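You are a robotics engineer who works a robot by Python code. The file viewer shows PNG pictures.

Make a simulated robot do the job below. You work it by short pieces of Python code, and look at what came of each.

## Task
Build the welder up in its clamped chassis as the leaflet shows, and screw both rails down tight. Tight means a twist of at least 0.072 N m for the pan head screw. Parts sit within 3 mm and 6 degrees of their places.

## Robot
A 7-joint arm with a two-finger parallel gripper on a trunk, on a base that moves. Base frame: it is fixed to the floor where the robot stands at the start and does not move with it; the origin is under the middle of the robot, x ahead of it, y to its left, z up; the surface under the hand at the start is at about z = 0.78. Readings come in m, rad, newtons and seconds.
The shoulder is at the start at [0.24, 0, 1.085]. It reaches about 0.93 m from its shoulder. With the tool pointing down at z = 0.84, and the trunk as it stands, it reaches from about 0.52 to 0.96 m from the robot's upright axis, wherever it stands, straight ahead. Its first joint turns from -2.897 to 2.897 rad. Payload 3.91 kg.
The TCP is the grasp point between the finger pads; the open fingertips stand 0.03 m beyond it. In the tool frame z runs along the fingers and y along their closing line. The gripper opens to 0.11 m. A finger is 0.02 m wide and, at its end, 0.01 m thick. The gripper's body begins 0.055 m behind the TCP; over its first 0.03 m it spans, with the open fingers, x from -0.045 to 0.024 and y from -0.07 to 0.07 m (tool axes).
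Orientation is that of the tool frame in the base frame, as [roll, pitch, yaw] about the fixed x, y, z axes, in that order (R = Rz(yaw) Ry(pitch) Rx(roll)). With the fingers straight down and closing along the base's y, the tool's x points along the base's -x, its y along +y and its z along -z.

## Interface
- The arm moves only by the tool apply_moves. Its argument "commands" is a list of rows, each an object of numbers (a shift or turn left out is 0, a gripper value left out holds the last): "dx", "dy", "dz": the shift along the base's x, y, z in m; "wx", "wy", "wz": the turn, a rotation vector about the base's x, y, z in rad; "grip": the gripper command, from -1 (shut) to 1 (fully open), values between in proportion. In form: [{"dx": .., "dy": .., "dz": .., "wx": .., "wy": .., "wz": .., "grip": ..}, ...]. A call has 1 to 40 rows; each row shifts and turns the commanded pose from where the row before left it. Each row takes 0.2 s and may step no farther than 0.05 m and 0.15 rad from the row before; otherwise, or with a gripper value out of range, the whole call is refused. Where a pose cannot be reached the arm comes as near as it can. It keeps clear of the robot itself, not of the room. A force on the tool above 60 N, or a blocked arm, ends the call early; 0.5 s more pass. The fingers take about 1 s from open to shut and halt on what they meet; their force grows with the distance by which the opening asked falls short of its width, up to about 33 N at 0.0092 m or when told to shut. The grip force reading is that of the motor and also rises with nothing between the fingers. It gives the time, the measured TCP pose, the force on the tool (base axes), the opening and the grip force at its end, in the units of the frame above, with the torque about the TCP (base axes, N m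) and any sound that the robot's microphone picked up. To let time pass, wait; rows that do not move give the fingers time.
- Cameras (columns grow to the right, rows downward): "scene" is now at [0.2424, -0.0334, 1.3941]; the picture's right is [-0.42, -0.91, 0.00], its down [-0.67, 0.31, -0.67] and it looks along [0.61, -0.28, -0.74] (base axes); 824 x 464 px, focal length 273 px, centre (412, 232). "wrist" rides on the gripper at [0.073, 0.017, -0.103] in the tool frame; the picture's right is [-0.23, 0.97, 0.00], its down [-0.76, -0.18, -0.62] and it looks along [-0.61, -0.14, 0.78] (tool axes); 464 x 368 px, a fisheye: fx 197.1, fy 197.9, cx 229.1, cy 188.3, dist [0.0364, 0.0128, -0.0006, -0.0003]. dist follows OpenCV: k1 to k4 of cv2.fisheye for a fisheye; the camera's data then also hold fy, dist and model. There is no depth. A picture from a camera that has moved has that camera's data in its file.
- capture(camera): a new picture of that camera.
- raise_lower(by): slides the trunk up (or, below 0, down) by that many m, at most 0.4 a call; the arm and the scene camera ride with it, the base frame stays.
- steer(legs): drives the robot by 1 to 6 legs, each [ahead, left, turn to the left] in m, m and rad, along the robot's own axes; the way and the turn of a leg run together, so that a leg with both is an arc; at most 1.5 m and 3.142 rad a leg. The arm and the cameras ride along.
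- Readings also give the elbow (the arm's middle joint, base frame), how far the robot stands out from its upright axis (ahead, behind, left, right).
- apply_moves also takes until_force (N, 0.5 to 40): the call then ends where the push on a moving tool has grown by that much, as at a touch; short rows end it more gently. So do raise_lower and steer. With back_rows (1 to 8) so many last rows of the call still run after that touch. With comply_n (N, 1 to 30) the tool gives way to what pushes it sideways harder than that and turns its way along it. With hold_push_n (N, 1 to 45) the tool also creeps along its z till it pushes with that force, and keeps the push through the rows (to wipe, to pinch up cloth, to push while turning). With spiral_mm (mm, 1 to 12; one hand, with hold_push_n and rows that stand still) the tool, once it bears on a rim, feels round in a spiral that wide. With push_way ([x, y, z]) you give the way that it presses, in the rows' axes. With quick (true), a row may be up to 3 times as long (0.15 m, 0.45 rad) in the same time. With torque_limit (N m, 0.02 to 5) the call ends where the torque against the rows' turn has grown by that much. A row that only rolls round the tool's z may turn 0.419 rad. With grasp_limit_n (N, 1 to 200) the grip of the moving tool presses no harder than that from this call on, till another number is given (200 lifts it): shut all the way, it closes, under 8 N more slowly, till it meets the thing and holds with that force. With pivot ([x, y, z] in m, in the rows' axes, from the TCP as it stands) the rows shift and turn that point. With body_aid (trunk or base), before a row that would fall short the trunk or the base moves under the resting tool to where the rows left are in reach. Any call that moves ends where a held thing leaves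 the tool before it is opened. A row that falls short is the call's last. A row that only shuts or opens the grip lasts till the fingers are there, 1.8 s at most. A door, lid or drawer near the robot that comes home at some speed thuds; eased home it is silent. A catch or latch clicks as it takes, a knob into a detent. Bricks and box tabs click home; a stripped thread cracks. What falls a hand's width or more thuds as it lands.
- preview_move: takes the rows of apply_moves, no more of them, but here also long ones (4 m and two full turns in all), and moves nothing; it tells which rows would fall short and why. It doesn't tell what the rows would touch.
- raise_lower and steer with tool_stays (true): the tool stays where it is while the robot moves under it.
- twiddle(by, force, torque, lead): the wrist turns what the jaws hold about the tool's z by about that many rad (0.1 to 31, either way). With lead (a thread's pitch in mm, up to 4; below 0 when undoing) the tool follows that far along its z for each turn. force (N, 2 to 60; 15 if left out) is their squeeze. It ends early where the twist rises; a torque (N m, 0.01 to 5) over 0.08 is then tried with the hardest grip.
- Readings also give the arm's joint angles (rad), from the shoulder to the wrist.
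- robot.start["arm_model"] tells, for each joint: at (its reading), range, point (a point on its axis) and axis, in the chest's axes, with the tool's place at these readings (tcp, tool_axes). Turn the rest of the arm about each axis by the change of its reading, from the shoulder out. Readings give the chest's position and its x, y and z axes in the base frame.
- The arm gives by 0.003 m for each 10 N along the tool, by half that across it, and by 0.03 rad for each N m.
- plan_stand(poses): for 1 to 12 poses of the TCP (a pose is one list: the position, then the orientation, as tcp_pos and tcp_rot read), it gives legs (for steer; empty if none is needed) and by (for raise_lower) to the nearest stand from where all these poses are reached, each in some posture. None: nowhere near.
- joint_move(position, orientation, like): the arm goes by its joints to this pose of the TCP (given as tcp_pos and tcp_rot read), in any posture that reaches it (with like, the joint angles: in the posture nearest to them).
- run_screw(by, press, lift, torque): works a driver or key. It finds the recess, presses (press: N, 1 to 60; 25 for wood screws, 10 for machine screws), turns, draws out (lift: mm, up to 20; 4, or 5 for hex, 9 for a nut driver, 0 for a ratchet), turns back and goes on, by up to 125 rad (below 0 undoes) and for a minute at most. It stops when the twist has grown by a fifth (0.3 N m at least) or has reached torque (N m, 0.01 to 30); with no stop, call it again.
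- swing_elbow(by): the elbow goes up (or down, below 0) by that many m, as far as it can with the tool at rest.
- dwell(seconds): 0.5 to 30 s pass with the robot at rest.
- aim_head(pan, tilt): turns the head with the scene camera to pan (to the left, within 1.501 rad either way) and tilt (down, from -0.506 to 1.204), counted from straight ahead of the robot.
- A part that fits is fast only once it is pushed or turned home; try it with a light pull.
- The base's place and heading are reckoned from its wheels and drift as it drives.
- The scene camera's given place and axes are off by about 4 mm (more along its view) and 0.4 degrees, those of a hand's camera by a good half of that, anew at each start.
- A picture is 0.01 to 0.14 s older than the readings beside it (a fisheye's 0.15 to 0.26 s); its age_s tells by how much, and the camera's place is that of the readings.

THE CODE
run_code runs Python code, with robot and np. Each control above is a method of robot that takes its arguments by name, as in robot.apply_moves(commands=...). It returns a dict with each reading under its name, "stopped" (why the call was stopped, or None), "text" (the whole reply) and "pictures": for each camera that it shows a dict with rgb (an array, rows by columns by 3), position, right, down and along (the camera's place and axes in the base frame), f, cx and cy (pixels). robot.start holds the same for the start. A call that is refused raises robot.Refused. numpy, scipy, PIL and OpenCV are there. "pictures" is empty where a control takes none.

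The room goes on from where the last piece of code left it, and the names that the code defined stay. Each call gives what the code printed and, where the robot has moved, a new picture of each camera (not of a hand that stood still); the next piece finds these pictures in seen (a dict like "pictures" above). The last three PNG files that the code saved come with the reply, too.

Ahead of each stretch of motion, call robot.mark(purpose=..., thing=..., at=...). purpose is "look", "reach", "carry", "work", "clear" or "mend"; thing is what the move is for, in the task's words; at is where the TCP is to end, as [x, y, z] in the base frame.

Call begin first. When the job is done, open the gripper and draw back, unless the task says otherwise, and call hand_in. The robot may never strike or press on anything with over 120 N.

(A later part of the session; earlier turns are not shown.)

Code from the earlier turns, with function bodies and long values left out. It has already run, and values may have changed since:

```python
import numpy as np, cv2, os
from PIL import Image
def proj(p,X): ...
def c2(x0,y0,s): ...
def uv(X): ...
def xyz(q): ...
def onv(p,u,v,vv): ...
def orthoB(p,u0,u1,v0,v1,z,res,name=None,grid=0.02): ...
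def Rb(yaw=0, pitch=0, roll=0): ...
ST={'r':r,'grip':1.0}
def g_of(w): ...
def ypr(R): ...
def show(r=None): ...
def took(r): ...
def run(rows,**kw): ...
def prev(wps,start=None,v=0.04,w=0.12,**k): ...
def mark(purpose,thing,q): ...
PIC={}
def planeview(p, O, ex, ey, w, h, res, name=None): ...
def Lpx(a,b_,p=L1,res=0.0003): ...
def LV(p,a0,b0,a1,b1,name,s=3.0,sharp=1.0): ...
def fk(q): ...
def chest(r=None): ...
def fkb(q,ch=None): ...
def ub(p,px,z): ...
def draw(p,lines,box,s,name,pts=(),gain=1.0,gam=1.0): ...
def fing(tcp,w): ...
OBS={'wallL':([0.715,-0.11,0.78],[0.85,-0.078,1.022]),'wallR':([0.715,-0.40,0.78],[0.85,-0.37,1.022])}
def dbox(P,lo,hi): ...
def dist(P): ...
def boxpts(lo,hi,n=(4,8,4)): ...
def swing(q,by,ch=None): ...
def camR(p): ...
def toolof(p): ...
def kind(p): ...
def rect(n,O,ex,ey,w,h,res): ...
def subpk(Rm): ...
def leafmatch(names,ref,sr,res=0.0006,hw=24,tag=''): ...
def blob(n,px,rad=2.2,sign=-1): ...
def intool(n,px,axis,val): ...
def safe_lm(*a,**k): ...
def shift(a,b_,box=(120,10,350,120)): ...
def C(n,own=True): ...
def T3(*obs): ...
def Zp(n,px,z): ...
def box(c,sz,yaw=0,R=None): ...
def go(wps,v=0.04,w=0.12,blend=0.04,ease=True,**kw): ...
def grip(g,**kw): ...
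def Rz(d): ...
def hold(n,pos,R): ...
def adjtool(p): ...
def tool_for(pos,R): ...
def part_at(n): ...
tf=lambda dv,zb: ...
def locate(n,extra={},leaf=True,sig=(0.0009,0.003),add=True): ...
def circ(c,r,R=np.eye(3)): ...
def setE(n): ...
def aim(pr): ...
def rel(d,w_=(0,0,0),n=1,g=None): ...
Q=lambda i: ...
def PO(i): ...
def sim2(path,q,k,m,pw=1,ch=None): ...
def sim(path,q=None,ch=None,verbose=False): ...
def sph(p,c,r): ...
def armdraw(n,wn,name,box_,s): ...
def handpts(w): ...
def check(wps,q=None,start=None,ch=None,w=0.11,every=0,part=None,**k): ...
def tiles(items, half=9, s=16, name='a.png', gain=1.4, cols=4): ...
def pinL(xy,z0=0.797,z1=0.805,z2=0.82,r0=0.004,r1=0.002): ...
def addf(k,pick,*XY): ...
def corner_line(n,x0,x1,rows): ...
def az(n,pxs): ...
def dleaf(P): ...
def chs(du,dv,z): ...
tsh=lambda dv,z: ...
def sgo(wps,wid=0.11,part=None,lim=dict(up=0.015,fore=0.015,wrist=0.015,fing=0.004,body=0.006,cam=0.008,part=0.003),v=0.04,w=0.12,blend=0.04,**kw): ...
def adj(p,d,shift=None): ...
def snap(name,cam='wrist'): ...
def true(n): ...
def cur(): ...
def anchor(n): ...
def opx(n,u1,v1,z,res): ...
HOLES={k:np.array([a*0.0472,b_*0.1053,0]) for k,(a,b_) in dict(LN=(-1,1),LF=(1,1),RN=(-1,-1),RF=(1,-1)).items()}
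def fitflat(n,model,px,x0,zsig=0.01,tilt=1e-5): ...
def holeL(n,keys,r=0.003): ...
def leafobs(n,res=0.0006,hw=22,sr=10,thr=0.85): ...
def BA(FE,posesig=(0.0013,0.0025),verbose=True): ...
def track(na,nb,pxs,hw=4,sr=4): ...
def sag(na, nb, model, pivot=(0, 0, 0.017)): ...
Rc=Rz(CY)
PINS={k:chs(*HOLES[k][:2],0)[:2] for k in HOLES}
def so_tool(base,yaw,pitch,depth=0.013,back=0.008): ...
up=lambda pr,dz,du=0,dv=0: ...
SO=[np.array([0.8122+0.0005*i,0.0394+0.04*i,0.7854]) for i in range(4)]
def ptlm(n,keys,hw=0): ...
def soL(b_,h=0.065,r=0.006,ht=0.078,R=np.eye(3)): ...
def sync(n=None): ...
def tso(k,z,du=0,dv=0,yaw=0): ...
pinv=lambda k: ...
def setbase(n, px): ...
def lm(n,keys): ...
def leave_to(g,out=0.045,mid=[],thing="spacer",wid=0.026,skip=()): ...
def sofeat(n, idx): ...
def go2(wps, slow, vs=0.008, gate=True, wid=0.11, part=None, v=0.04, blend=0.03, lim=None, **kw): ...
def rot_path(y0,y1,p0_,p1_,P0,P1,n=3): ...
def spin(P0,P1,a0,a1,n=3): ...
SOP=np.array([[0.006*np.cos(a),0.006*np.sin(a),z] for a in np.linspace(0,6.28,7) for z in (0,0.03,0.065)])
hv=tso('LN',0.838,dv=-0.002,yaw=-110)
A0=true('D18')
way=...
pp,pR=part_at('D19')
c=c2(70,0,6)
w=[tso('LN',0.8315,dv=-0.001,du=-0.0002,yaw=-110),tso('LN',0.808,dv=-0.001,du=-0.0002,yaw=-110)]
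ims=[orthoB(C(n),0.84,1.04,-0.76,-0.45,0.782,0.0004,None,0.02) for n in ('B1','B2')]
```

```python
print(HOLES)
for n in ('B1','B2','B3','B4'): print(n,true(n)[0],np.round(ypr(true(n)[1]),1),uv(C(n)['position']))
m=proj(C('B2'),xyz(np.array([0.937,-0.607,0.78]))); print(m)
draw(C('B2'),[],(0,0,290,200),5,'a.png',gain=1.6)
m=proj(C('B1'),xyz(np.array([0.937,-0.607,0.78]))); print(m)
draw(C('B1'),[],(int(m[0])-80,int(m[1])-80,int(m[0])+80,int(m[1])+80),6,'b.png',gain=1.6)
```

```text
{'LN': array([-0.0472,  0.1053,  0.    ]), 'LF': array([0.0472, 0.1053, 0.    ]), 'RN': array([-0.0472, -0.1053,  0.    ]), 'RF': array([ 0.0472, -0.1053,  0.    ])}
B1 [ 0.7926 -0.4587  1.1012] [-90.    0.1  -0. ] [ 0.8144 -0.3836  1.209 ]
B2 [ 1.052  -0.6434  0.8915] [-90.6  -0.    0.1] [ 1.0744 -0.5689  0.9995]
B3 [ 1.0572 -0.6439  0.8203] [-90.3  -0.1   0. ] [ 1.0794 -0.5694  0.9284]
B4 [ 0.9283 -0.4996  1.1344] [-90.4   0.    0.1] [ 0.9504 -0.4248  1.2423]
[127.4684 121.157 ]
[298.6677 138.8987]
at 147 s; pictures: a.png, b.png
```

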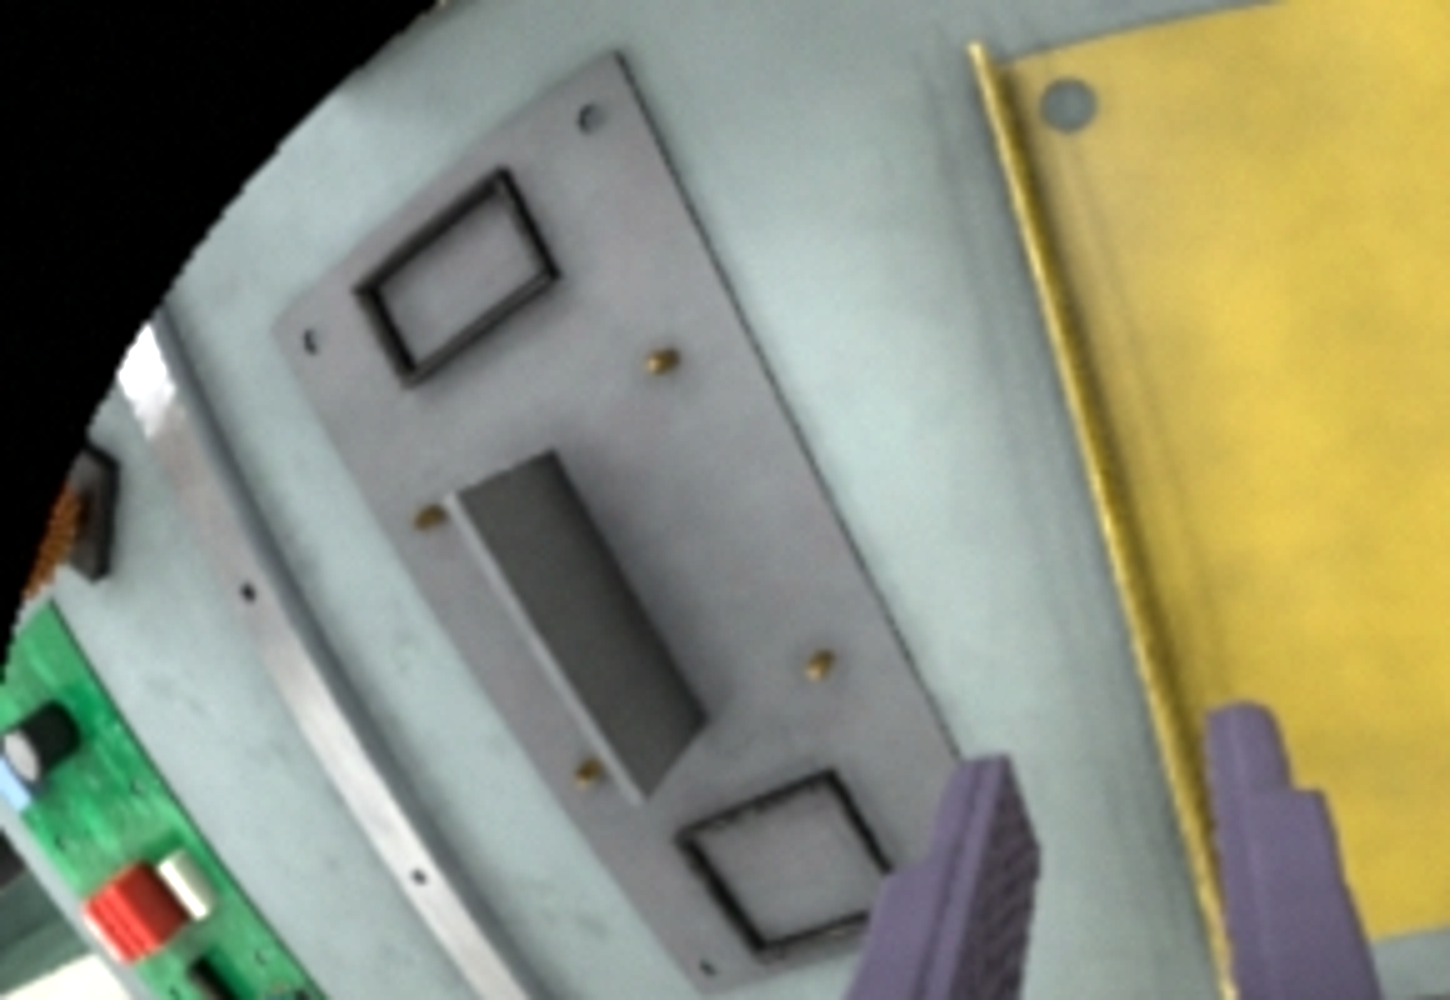

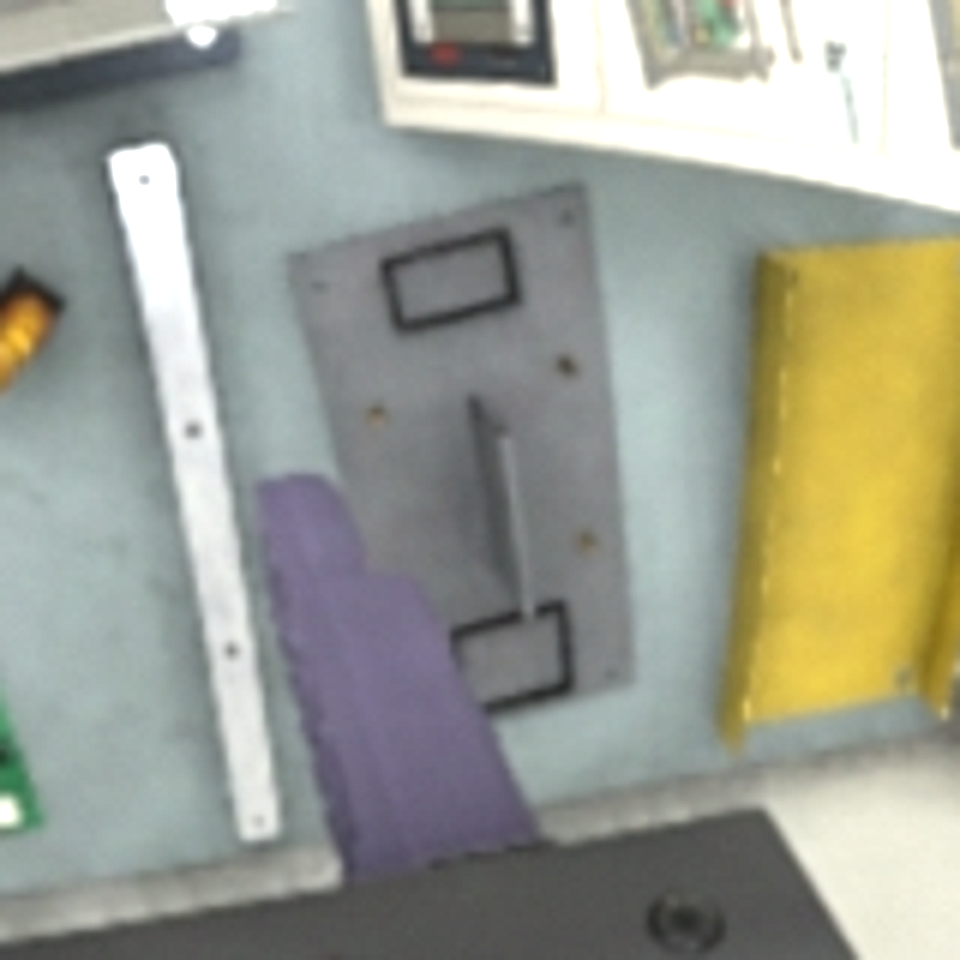

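```python
a=c2(0,0,5); b=c2(218,58,6)
sp,sR=fitflat('B2',[HOLES['LN'],HOLES['LF'],HOLES['RN']],[a(311,341),a(592,118),a(708,967)],[0.937,-0.607,0.781,5],zsig=0.001)
sp1,sR1=fitflat('B1',[HOLES['LN'],HOLES['LF'],HOLES['RF']],[b(319,286),b(568,217),b(610,675)],[0.937,-0.607,0.781,5],zsig=0.001)
loc=lambda X,p=sp,R=sR:np.round(R.T@(X-p),4)
for k,px in dict(pLN=(437,516),pLF=(665,358),pRN=(592,770),pRF=(824,661),finL=(555,452),finR=(708,718),cLF=(618,55),cLN=(270,325),cRN=(703,995)).items(): print(k,loc(Zp('B2',a(*px),sp[2])))
for k,px in dict(f1=(503,170),f2=(560,275),f3=(408,387),f4=(355,290),g1=(832,770),g2=(675,838),g3=(758,957)).items(): print(k,loc(Zp('B2',a(*px),sp[2]+0.003)))
print(loc(T3(('B2',a(449,497)),('B1',b(506,436)))),loc(T3(('B2',a(643,799)),('B1',b(529,613)))))
for z in (0.035,0.04,0.045): print(z,loc(Zp('B2',a(449,497),sp[2]+z)),loc(Zp('B2',a(643,799),sp[2]+z)))
```

```text
B2 pose [ 0.9354 -0.607   0.7791] yaw 5.62 tilt [ 0. -0.] res [ 0.02 -0.22 -0.11  0.02  0.08  0.3 ]
B1 pose [ 0.9369 -0.6102  0.782 ] yaw 5.69 tilt [0. 0.] res [ 0.46 -0.71 -0.79  0.71  0.33 -0.02]
pLN [-0.039   0.0474 -0.    ]
pLF [ 0.0384  0.0491 -0.    ]
pRN [-0.0398 -0.033   0.    ]
pRF [ 0.039  -0.0322  0.    ]
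finL [ 0.0016  0.0438 -0.    ]
finR [ 0.002  -0.0337  0.    ]
cLF [ 0.0585  0.1144 -0.    ]
cLN [-0.057   0.1164 -0.    ]
cRN [-0.0558 -0.1139  0.    ]
f1 [0.0246 0.1062 0.003 ]
f2 [0.0259 0.0778 0.003 ]
f3 [-0.0248  0.0779  0.003 ]
f4 [-0.0254  0.1062  0.003 ]
g1 [ 0.0277 -0.0587  0.003 ]
g2 [-0.0263 -0.0601  0.003 ]
g3 [-0.0262 -0.1052  0.003 ]
[ 0.9331 -0.5635  0.8237] [[-0.08, 1.13], [0.13, -0.51]]
[ 0.9407 -0.6411  0.8215] [[0.03, 1.18], [0.02, -0.56]]
[0.0019 0.0435 0.0446] [ 0.0019 -0.0345  0.0424]
0.035 [-0.0048  0.0455  0.035 ] [-0.003  -0.0356  0.035 ]
0.04 [-0.0009  0.0449  0.04  ] [ 0.0009 -0.034   0.04  ]
0.045 [0.0031 0.0444 0.045 ] [ 0.0048 -0.0323  0.045 ]
at 147 s; pictures: none, as the robot has not moved
```

```python
sync('D21'); locate('D21',lm('D21',['boltLN']),add=False); anchor('D21')
SP,SR=np.array([0.9354,-0.607,0.7805]),Rz(5.6)
OBS['leaf']=([0.915,-0.465,0.78],[1.11,-0.04,0.86]); OBS['leaf2']=([0.96,-0.465,0.78],[1.11,-0.04,0.94]); OBS['leaf3']=([1.01,-0.465,0.78],[1.11,-0.04,1.056])
p0,R0_=ST['cmd']; P1=p0-0.035*R0_[:,2]
for pit in (0,6,12):
    Rg=Rb(-90+5.6,pit); G=(SP+SR@[0,0.003,0.009]-0.03*Rg[:,2],Rg)
    P2=np.array([0.745,-0.22,1.02]); P3=np.array([0.75,-0.26,1.10]); P4=np.array([0.87,-0.52,1.09])
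    way=[(P1,R0_),(P2,Rb(-265,18)),(P3,Rb(-245,12))]+rot_path(-245,-115,12,pit,P3,P4,3)+[(G[0]+[-0.005,0.005,0.13],Rb(-88,pit))]
    print(pit); check(way+[up(G,0.06),G],w=0.03,every=4 if pit==0 else 0)
```

```text
D21 leaf 18 rms 0.21 {'boltLN': [-0.1, -0.11]}
   tool [ 0.7331 -0.1564  0.8864] [90.14 26.76 -0.53] corr mm [-1.  -0.2 -1. ] deg [ 0.17 -0.17 -0.01] 
0
0 [ 0.733  -0.1636  0.9006] [ 1.37  1.67 -1.87  2.33 -1.39  0.91  2.39] el [ 0.509 -0.521  1.19 ] err 0.0000 {'fing': 0.011, 'body': 0.029}
4 [ 0.7453 -0.2246  1.0289] [ 1.46  1.86 -1.52  2.25 -1.07  1.25  2.16] el [ 0.477 -0.514  1.269] err 0.0000 {}
8 [ 0.7578 -0.2758  1.096 ] [ 1.44  1.83 -1.34  2.09 -1.04  1.61  1.67] el [ 0.484 -0.514  1.263] err 0.0000 {}
12 [ 0.7842 -0.3341  1.0972] [ 1.42  1.8  -1.37  1.94 -1.15  1.74  1.08] el [ 0.493 -0.515  1.253] err 0.0000 {}
16 [ 0.8094 -0.3887  1.095 ] [ 1.42  1.82 -1.42  1.81 -1.23  1.75  0.46] el [ 0.493 -0.513  1.259] err 0.0000 {'fing': 0.037}
20 [ 0.8346 -0.4433  1.0929] [ 1.41  1.82 -1.45  1.68 -1.32  1.72 -0.16] el [ 0.495 -0.513  1.257] err 0.0000 {'fing': 0.037}
24 [ 0.8626 -0.5029  1.0881] [ 1.38  1.8  -1.48  1.47 -1.36  1.69 -0.82] el [ 0.507 -0.512  1.247] err 0.0000 {}
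28 [ 0.9032 -0.5637  1.0124] [ 1.27  1.68 -1.58  1.19 -1.47  1.6  -1.46] el [ 0.547 -0.505  1.202] err 0.0000 {}
32 [ 0.935  -0.6039  0.8665] [ 1.09  1.47 -1.68  0.8  -1.57  1.42 -1.94] el [ 0.601 -0.475  1.124] err 0.0000 {'cam': 0.039}
34 [ 0.9351 -0.604   0.8195] [ 1.05  1.4  -1.7   0.72 -1.59  1.36 -1.97] el [ 0.61  -0.464  1.099] err 0.0000 {'cam': 0.033}
rows 35 min {'up': 0.081, 'fore': 0.061, 'wrist': 0.085, 'fing': 0.011, 'body': 0.029, 'cam': 0.033} maxerr 0.0000 qend [ 1.05  1.4  -1.7   0.72 -1.59  1.36 -1.97] el [ 0.61  -0.464  1.099]
6
rows 35 min {'up': 0.099, 'fore': 0.061, 'wrist': 0.085, 'fing': 0.011, 'body': 0.029, 'cam': 0.017} maxerr 0.0000 qend [ 1.1   1.43 -1.76  0.87 -1.66  1.31 -1.84] el [ 0.597 -0.475  1.107]
12
rows 35 min {'up': 0.111, 'fore': 0.061, 'wrist': 0.075, 'fing': 0.011, 'body': 0.029, 'cam': 0.001} maxerr 0.0000 qend [ 1.13  1.46 -1.82  0.99 -1.74  1.26 -1.72] el [ 0.589 -0.481  1.114]
at 147 s; pictures: none, as the robot has not moved
```

```python
pit=0; Rg=Rb(-90+5.6,pit); G=(SP+SR@[0,0.003,0.009]-0.03*Rg[:,2],Rg)
way=[(P1,R0_),(P2,Rb(-265,18)),(P3,Rb(-245,12))]+rot_path(-245,-115,12,pit,P3,P4,3)+[(G[0]+[-0.005,0.005,0.13],Rb(-88,pit)),up(G,0.075)]
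mark("clear","spacer",P1)
grip(g_of(0.026))
mark("reach","shelf",G[0])
go2(way,[up(G,0.05)],vs=0.012,wid=0.03)
OBS['soLN']=([0.727,-0.1505,0.81],[0.7395,-0.138,0.892])
sync('E1')
def shelfL(p,R): 
    L=[circ(p+R@h,0.003,R) for h in HOLES.values()]+[[p+R@np.array([a_*0.0575,b_*0.115,0]) for a_,b_ in ((1,1),(1,-1),(-1,-1),(-1,1),(1,1))]]
    L+=box(p+R@[0,0.005,0.02],[0.004,0.078,0.04],R=R)
    L+=[[p+R@[a_*0.039,b_,0],p+R@[a_*0.039,b_,0.006]] for a_ in (1,-1) for b_ in (0.048,-0.032)]
    return L
draw(C('E1'),shelfL(SP,SR),(90,0,378,216),5,'a.png',gain=1.4)
```

```text
t 147.8 tcp [ 0.7306 -0.1576  0.8862] ypr [89.98 26.64 -0.09] F [0.1 0.1 0.7] T [ 0.02 -0.01 -0.01] w 0.0256 ff 0.0 stop None
   q [1.347, 1.656, -1.902, 2.318, -1.422, 0.895, 2.416] elbow [ 0.5163 -0.5181  1.1815] trunk [-0.679, 0.004]
   >> mean force: [0.53, -0.31, -0.12]
   >> joints allow a turn about the tool's z of: [1.047, -5.411]
   >> stops so far: 1
rows 34 min {'up': 0.107, 'fore': 0.061, 'wrist': 0.085, 'fing': 0.011, 'body': 0.029, 'cam': 0.038} maxerr 0.0001 qend [ 1.09  1.47 -1.68  0.8  -1.57  1.43 -1.94] el [ 0.601 -0.475  1.125]
t 155.7 tcp [ 0.9337 -0.6028  0.8703] ypr [-84.56  -0.46   0.26] F [-0.1  0.1  0.4] T [-0.03  0.01  0.01] w 0.0256 ff 0.0 stop None
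   q [1.091, 1.459, -1.635, 0.798, -1.595, 1.445, -1.943] elbow [ 0.6019 -0.4731  1.1209] trunk [-0.679, 0.004]
   >> joints allow a turn about the tool's z of: [4.887, -1.047]
   >> stops so far: 1
   reading - aim mm [-1.4  1.2  0.8]
at 156 s; pictures: scene, wrist, a.png
```

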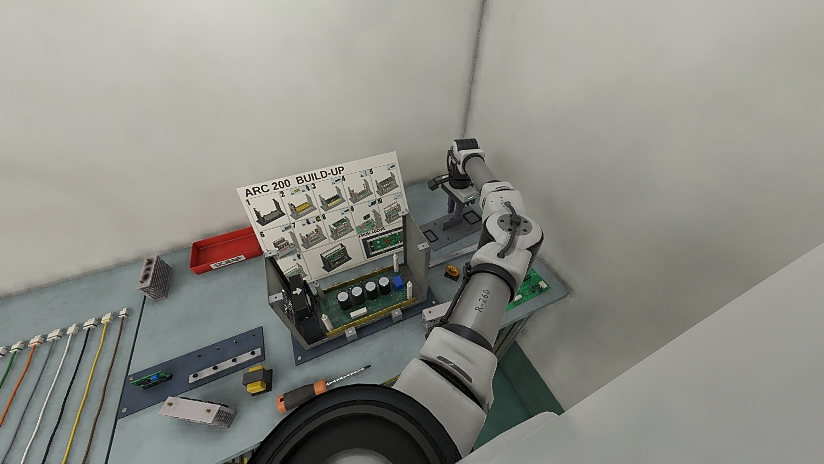

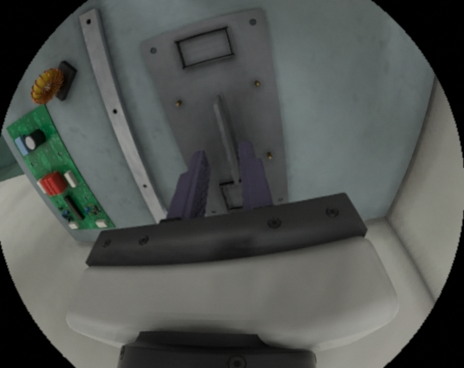

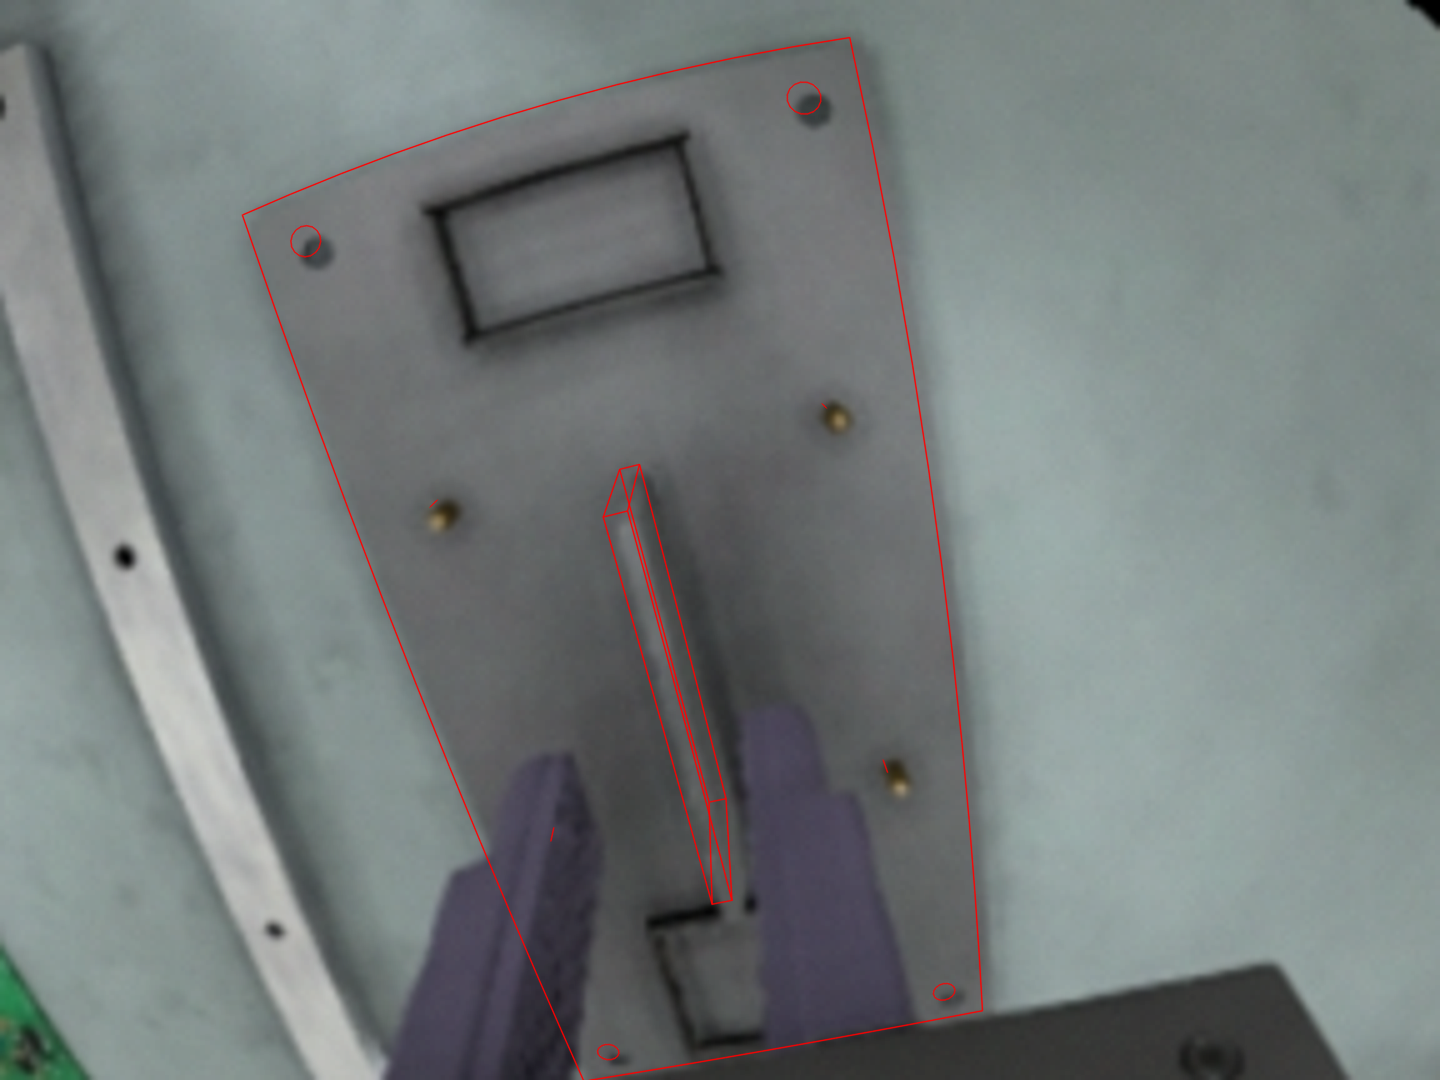

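```python
c=c2(90,0,5)
SP,SR=fitflat('E1',[HOLES[k] for k in ('LN','LF','RN','RF')],[c(315,251),c(813,109),c(616,1057),c(951,997)],[*SP,5.6],zsig=0.002,tilt=0.004)
loc=lambda X,p=SP,R=SR:np.round(R.T@(X-p),4)
for k,px in dict(pLN=(446,513),pLF=(835,415),pRF=(895,772)).items(): print(k,loc(Zp('E1',c(*px),SP[2]+0.001)))
for k,px in dict(f1=(686,134),f2=(718,271),f3=(467,340),f4=(428,210)).items(): print(k,loc(Zp('E1',c(*px),SP[2]+0.004)))
print(loc(Zp('E1',c(624,520),SP[2]+0.04)),loc(Zp('E1',c(732,912),SP[2]+0.04)))
yw=np.degrees(np.arctan2(SR[1,0],SR[0,0]))
Rg=Rb(-90+yw,0); G=(SP+SR@[0,0.003,0.009]-0.03*Rg[:,2],Rg)
anchor('E1')
sgo([up(G,0.03),G],wid=0.026,v=0.01,blend=0.004)
sync('E2')
draw(C('E2'),shelfL(SP,SR),(90,0,378,216),5,'a.png',gain=1.4)
```

```text
E1 pose [ 0.937  -0.6092  0.7805] yaw 5.73 tilt [ 0.   -0.02] res [ 0.02  0.01  0.   -0.04  0.06  0.05 -0.09 -0.02]
pLN [-0.0391  0.0475  0.001 ]
pLF [0.0396 0.0478 0.001 ]
pRF [ 0.0397 -0.0328  0.001 ]
f1 [0.0241 0.1049 0.004 ]
f2 [0.0239 0.0792 0.004 ]
f3 [-0.0236  0.0791  0.004 ]
f4 [-0.0233  0.1046  0.004 ]
[-0.0002  0.0451  0.04  ] [-0.     -0.0344  0.04  ]
rows 7 min {'up': 0.076, 'fore': 0.096, 'wrist': 0.114, 'fing': 0.125, 'body': 0.103, 'cam': 0.035} maxerr 0.0001 qend [ 1.04  1.39 -1.66  0.7  -1.62  1.38 -1.99] el [ 0.613 -0.461  1.096]
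t 157.7 tcp [ 0.937  -0.6051  0.8186] ypr [-84.56  -0.    -0.09] F [-0.4  0.1  0.4] T [ 0.   -0.01 -0.01] w 0.0256 ff 0.1 stop None
   q [1.031, 1.393, -1.658, 0.677, -1.614, 1.377, -1.997] elbow [ 0.6154 -0.4571  1.0945] trunk [-0.679, 0.004]
   >> joints allow a turn about the tool's z of: [4.887, -0.873]
   >> stops so far: 1
   reading - aim mm [ 0.3  1.1 -0.9] deg [-0.01  0.09 -0.29]
at 158 s; pictures: scene, wrist, a.png
```

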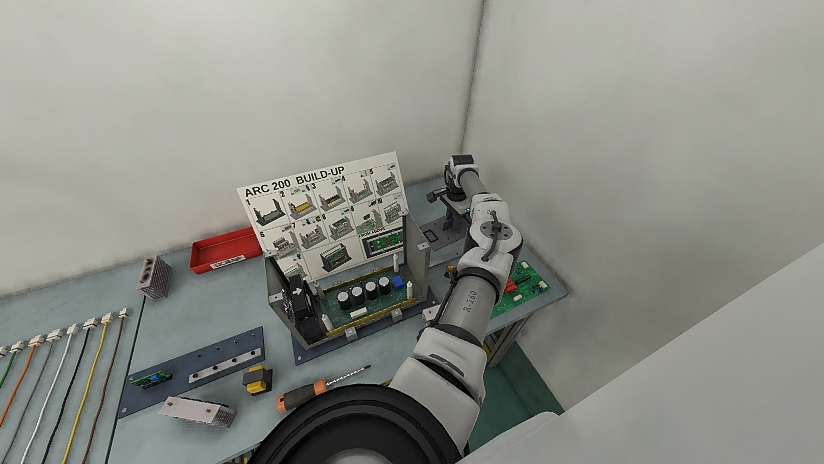

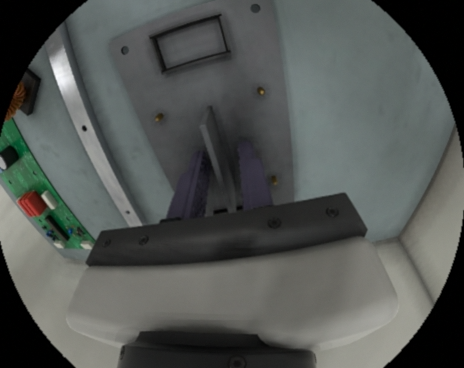

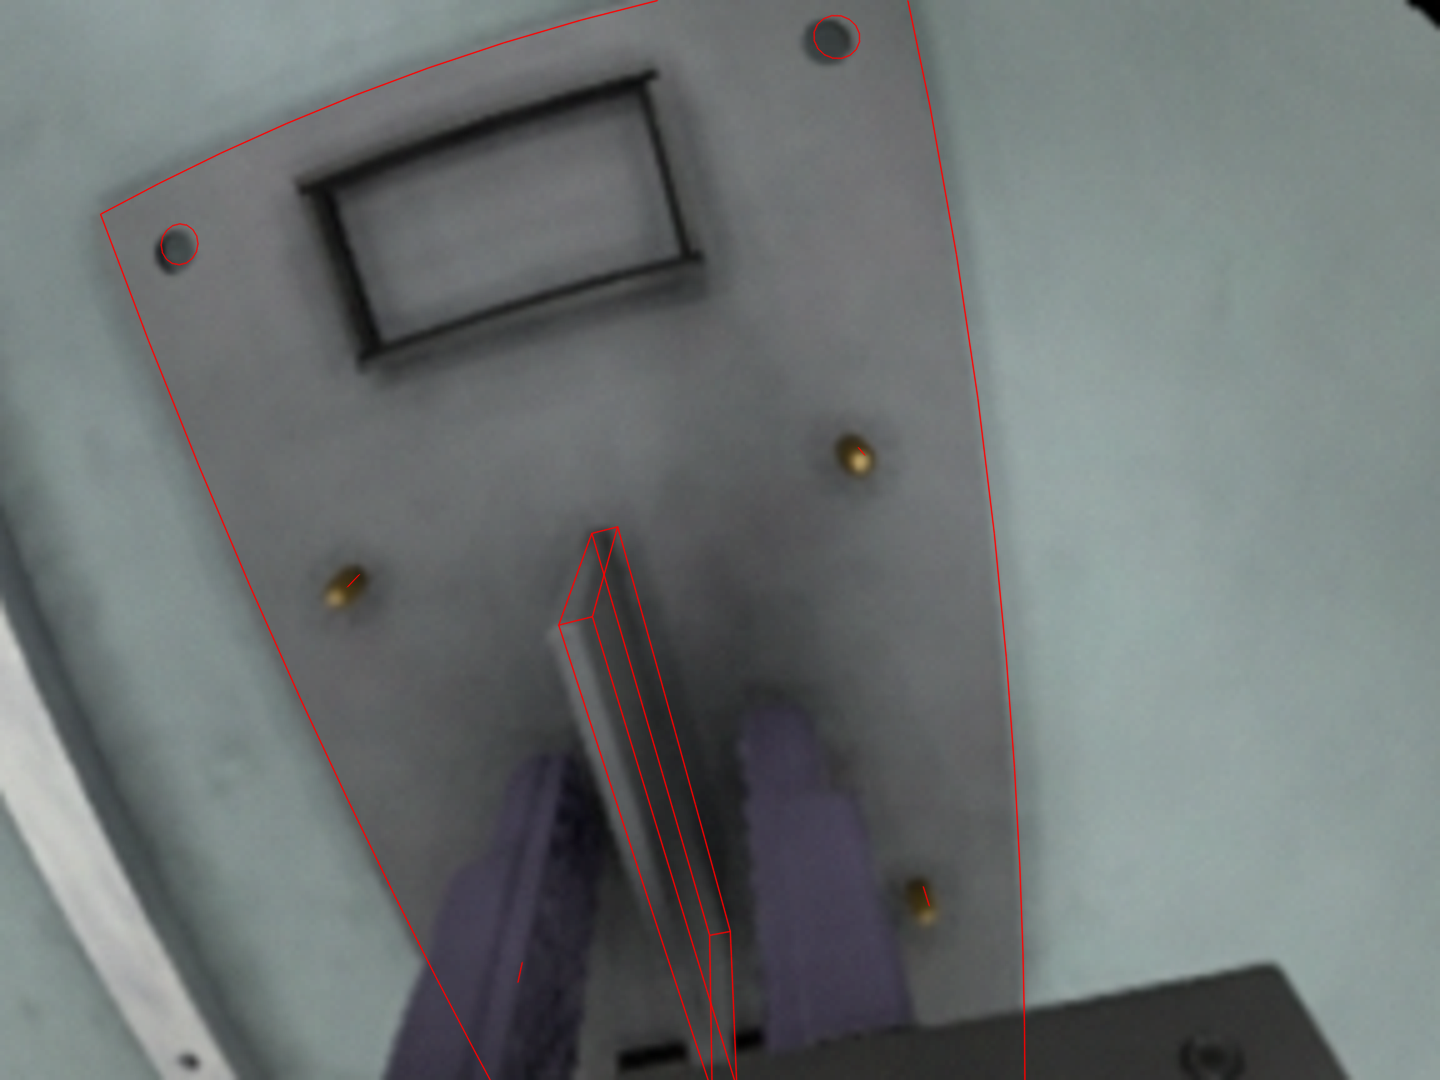

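```python
grip(-1,grasp_limit_n=200)
sync('E3')
draw(C('E3'),shelfL(SP,SR),(90,0,378,216),5,'a.png',gain=1.4)
hold('E3',SP,SR)
SHP=boxpts([-0.0575,-0.115,-0.002],[0.0575,0.115,0.006],(6,12,2))
print(Rc, chs(0,0,0))
A0=true('E3')
way=[up(A0,0.04),tool_for([0.90,-0.60,0.93],Rz(3)),tool_for([0.84,-0.56,1.075],Rc),tsh(0.0,1.085),tsh(0.011,1.05),tsh(0.011,0.975),tsh(-0.005,0.96),tsh(-0.005,0.93)]
check(way+[tsh(-0.003,0.91)],w=0.004,part=SHP,every=2,blend=0.012)
```

```text
t 158.4 tcp [ 0.9369 -0.6053  0.8185] ypr [-84.27  -0.    -0.09] F [-0.5 -0.1 -0.2] T [-0.05  0.05 -0.01] w 0.0036 ff 33.4 stop None
   q [1.031, 1.393, -1.658, 0.675, -1.614, 1.377, -2.0] elbow [ 0.6154 -0.4571  1.0945] trunk [-0.679, 0.004]
   >> mean force: [-0.15, -0.13, 0.13]
   >> joints allow a turn about the tool's z of: [4.887, -0.873]
   >> stops so far: 1
[[ 1.      0.0079  0.    ]
 [-0.0079  1.     -0.    ]
 [-0.      0.      1.    ]] [ 0.7796 -0.2494  0.    ]
0 [ 0.9367 -0.606   0.8348] [ 1.06  1.41 -1.66  0.73 -1.61  1.4  -1.98] el [ 0.61  -0.466  1.104] err 0.0000 {'cam': 0.035, 'part': 0.024}
2 [ 0.9227 -0.6022  0.9011] [ 1.16  1.51 -1.63  0.92 -1.59  1.48 -1.87] el [ 0.581 -0.489  1.138] err 0.0001 {'part': 0.021}
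4 [ 0.8981 -0.5951  0.9731] [ 1.26  1.6  -1.58  1.1  -1.54  1.58 -1.77] el [ 0.547 -0.507  1.175] err 0.0000 {'part': 0.018}
6 [ 0.8699 -0.5764  1.0416] [ 1.36  1.69 -1.51  1.27 -1.47  1.66 -1.66] el [ 0.515 -0.516  1.21 ] err 0.0000 {}
8 [ 0.8419 -0.5565  1.1089] [ 1.43  1.79 -1.44  1.37 -1.37  1.74 -1.58] el [ 0.489 -0.517  1.248] err 0.0000 {}
10 [ 0.8264 -0.4855  1.116 ] [ 1.48  1.84 -1.42  1.61 -1.29  1.7  -1.38] el [ 0.471 -0.517  1.264] err 0.0000 {}
12 [ 0.8118 -0.4105  1.1184] [ 1.49  1.86 -1.38  1.81 -1.24  1.68 -1.17] el [ 0.469 -0.514  1.274] err 0.0000 {}
14 [ 0.7972 -0.3356  1.1208] [ 1.44  1.88 -1.33  1.97 -1.19  1.66 -0.97] el [ 0.483 -0.509  1.28 ] err 0.0000 {}
16 [ 0.7827 -0.2606  1.1233] [ 1.35  1.89 -1.29  2.08 -1.15  1.65 -0.75] el [ 0.513 -0.498  1.285] err 0.0000 {}
18 [ 0.7799 -0.2349  1.064 ] [ 1.29  1.8  -1.39  2.17 -1.28  1.59 -0.64] el [ 0.535 -0.5    1.253] err 0.0000 {'part': 0.018}
20 [ 0.7798 -0.25    0.9946] [ 1.32  1.72 -1.54  2.21 -1.43  1.5  -0.66] el [ 0.529 -0.51   1.219] err 0.0000 {'part': 0.016}
22 [ 0.7798 -0.2489  0.9487] [ 1.3   1.67 -1.65  2.21 -1.54  1.45 -0.64] el [ 0.534 -0.511  1.196] err 0.0000 {'part': 0.01}
rows 23 min {'up': 0.084, 'fore': 0.103, 'wrist': 0.114, 'fing': 0.06, 'body': 0.075, 'cam': 0.035, 'part': 0.01} maxerr 0.0001 qend [ 1.3   1.67 -1.65  2.21 -1.54  1.45 -0.64] el [ 0.534 -0.511  1.196]
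at 158 s; pictures: scene, wrist, a.png
```

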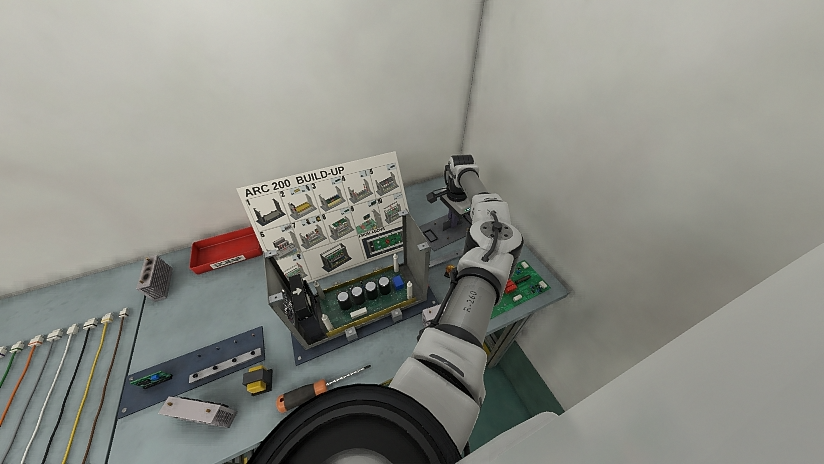

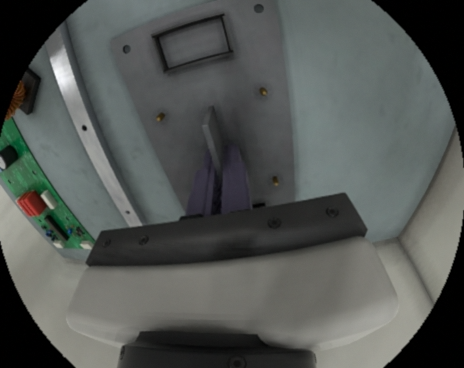

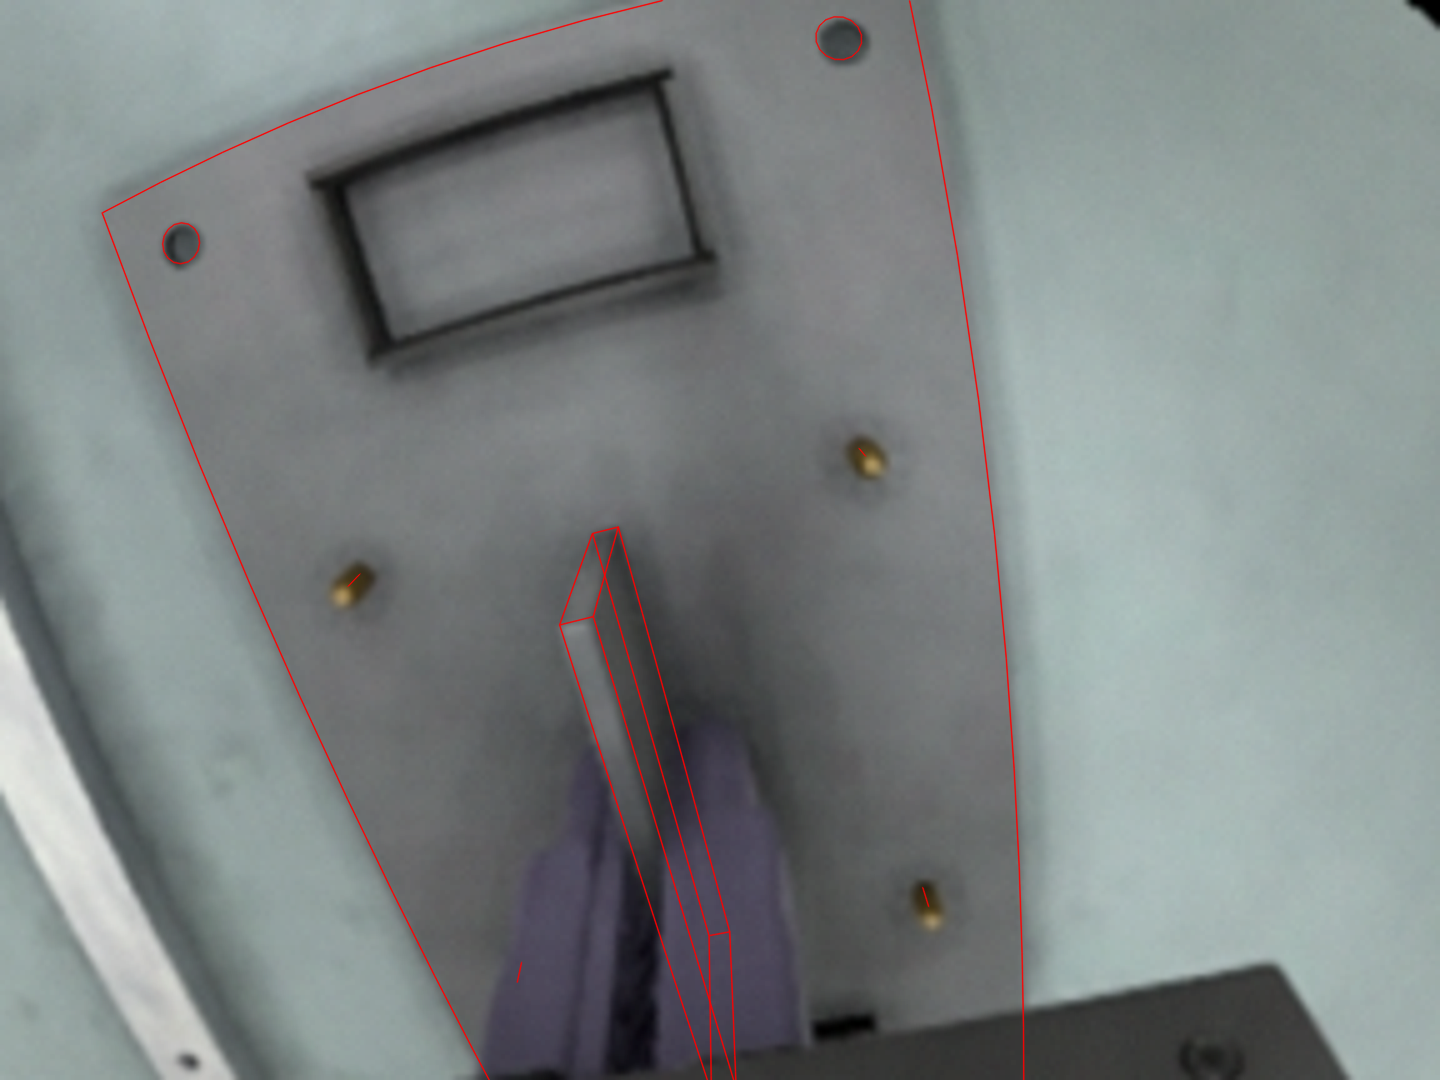

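```python
anchor('E3')
mark("carry","shelf",tsh(0,0.881)[0])
way=[up(A0,0.04),tool_for([0.885,-0.605,0.93],Rz(3)),tool_for([0.83,-0.56,1.075],Rc),tsh(-0.02,1.085),tsh(0.011,1.06),tsh(0.011,0.985),tsh(-0.004,0.955)]
go2(way,[tsh(-0.002,0.912)],vs=0.01,wid=0.004,part=SHP,blend=0.015,v=0.035)
sync('E4'); locate('E4',{},add=False)
pp,pR=part_at('E4'); print(pp,ypr(pR))
draw(C('E4'),shelfL(pp,pR)+sum([soL(np.array([*PINS[k],0.8136]))[1:] for k in PINS],[]),(90,0,378,216),5,'a.png',gain=1.4)
```

```text
rows 25 min {'up': 0.083, 'fore': 0.102, 'wrist': 0.114, 'fing': 0.062, 'body': 0.076, 'cam': 0.035, 'part': 0.01} maxerr 0.0001 qend [ 1.3   1.67 -1.64  2.21 -1.53  1.45 -0.64] el [ 0.535 -0.511  1.197]
t 164.7 tcp [ 0.7793 -0.249   0.9506] ypr [-90.4   -0.06  -0.09] F [-0.1 -0.3 -0.7] T [ 0.02 -0.05 -0.01] w 0.0036 ff 33.1 stop None
   q [1.297, 1.714, -1.658, 2.204, -1.506, 1.417, -0.654] elbow [ 0.5365 -0.5066  1.2116] trunk [-0.679, 0.004]
   >> joints allow a turn about the tool's z of: [3.665, -2.269]
   >> stops so far: 1
   reading - aim mm [-0.5 -1.1 -0.1]
E4 leaf 36 rms 0.09 {}
   tool [ 0.7801 -0.2481  0.9513] [-90.43   0.06   0.06] corr mm [-1.3  0.1 -0.4] deg [-0.01 -0.09 -0.08] ('true-aim mm', array([ 0.3, -0.2,  0.6]), array([-0.08, -0.07,  0.17]))
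[ 0.7799 -0.2517  0.9126] [ 179.7226   -0.0692 -179.9179]
at 165 s; pictures: scene, wrist, a.png
```

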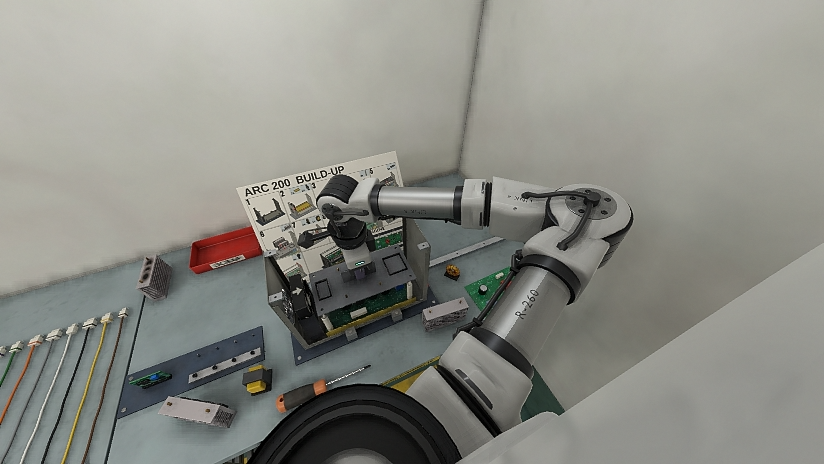

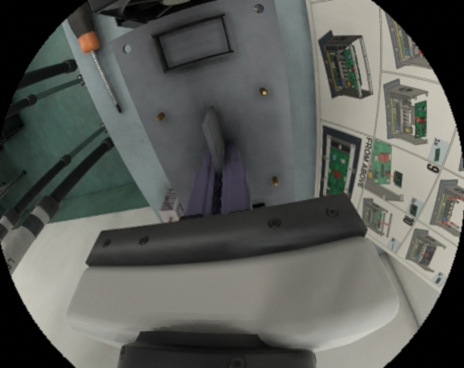

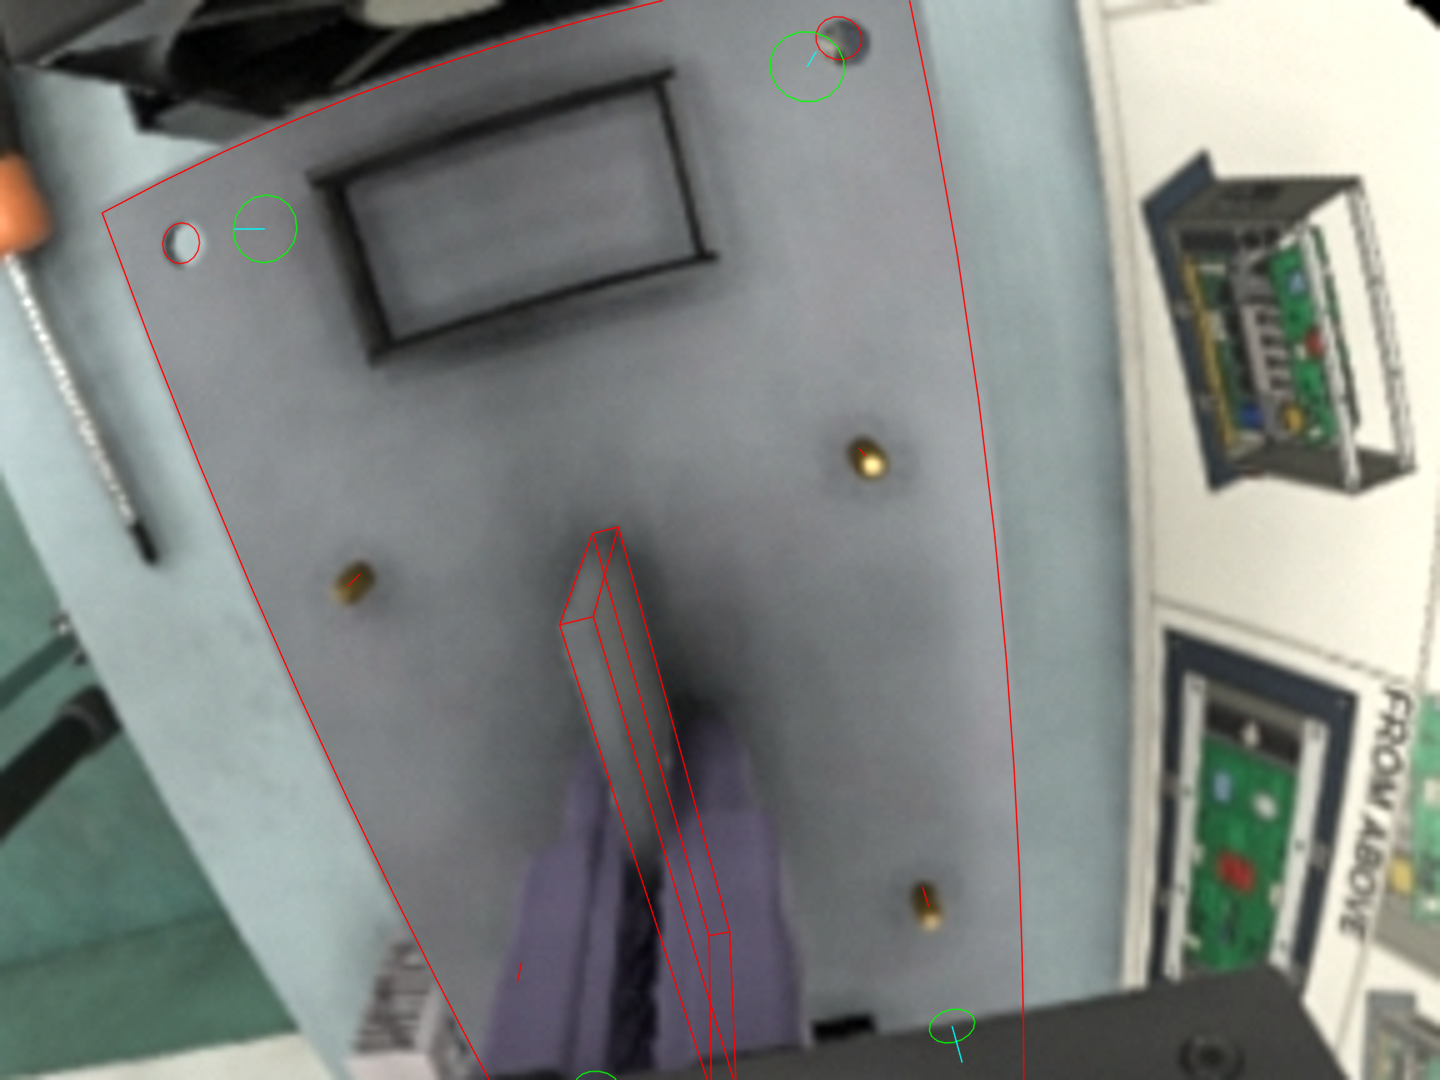

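```python
c=c2(90,0,5)
mp=[HOLES['LN'],HOLES['LF'],[0.0394,0.0476,0.001],[-0.0394,0.0476,0.001],[0.0394,-0.0326,0.001]]
p_,R_2=fitflat('E4',mp,[c(185,245),c(844,41),c(864,454),c(360,577),c(926,893)],[*pp,-0.3],zsig=0.0005,tilt=0.002)
hold('E4',p_,R_2); anchor('E4')
w=[tsh(0,0.898),tsh(0,0.875)]
r=go(w,v=0.003,blend=0.0005,ease=False,until_force=4.5)
ST['cmd']=None
sync('E5'); locate('E5',{},add=False); pp,pR=part_at('E5'); print(pp,ypr(pR))
draw(C('E5'),shelfL(pp,pR)+sum([soL(np.array([*PINS[k],0.8136]))[1:] for k in PINS],[]),(90,0,378,216),5,'a.png',gain=1.4)
```

```text
E4 pose [ 0.7801 -0.252   0.9121] yaw -0.46 tilt [-0.01 -0.03] res [ 0.02 -0.39 -0.23  0.11  0.27 -0.04 -0.1   0.4   0.01 -0.03]
t 167.7 tcp [ 0.7791 -0.2458  0.9215] ypr [-90.4   -0.06  -0.09] F [-0.2  0.7 -1.5] T [0.01 0.   0.  ] w 0.0036 ff 32.5 stop stopped in row 12: the force on the tool changed by as much as was asked; the commanded pose now lies on the row's line, as far along as the tool got
   q [1.279, 1.681, -1.726, 2.203, -1.573, 1.382, -0.639] elbow [ 0.5413 -0.5069  1.1977] trunk [-0.677, 0.005]
   >> joints allow a turn about the tool's z of: [3.665, -2.269]
   >> stops so far: 1
   >> stopped in row 12: the force on the tool changed by as much as was asked; the commanded pose now lies on the row's line, as far along as the tool got
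E5 leaf 26 rms 0.07 {}
   tool [ 0.7799 -0.2456  0.9217] [-90.39   0.06   0.09] corr mm [-0.9  0.6 -0.8] deg [ 0.06 -0.13 -0.06] 
[ 0.78   -0.2496  0.8825] [ 179.5832   -0.0647 -179.996 ]
at 168 s; pictures: scene, wrist, a.png
```

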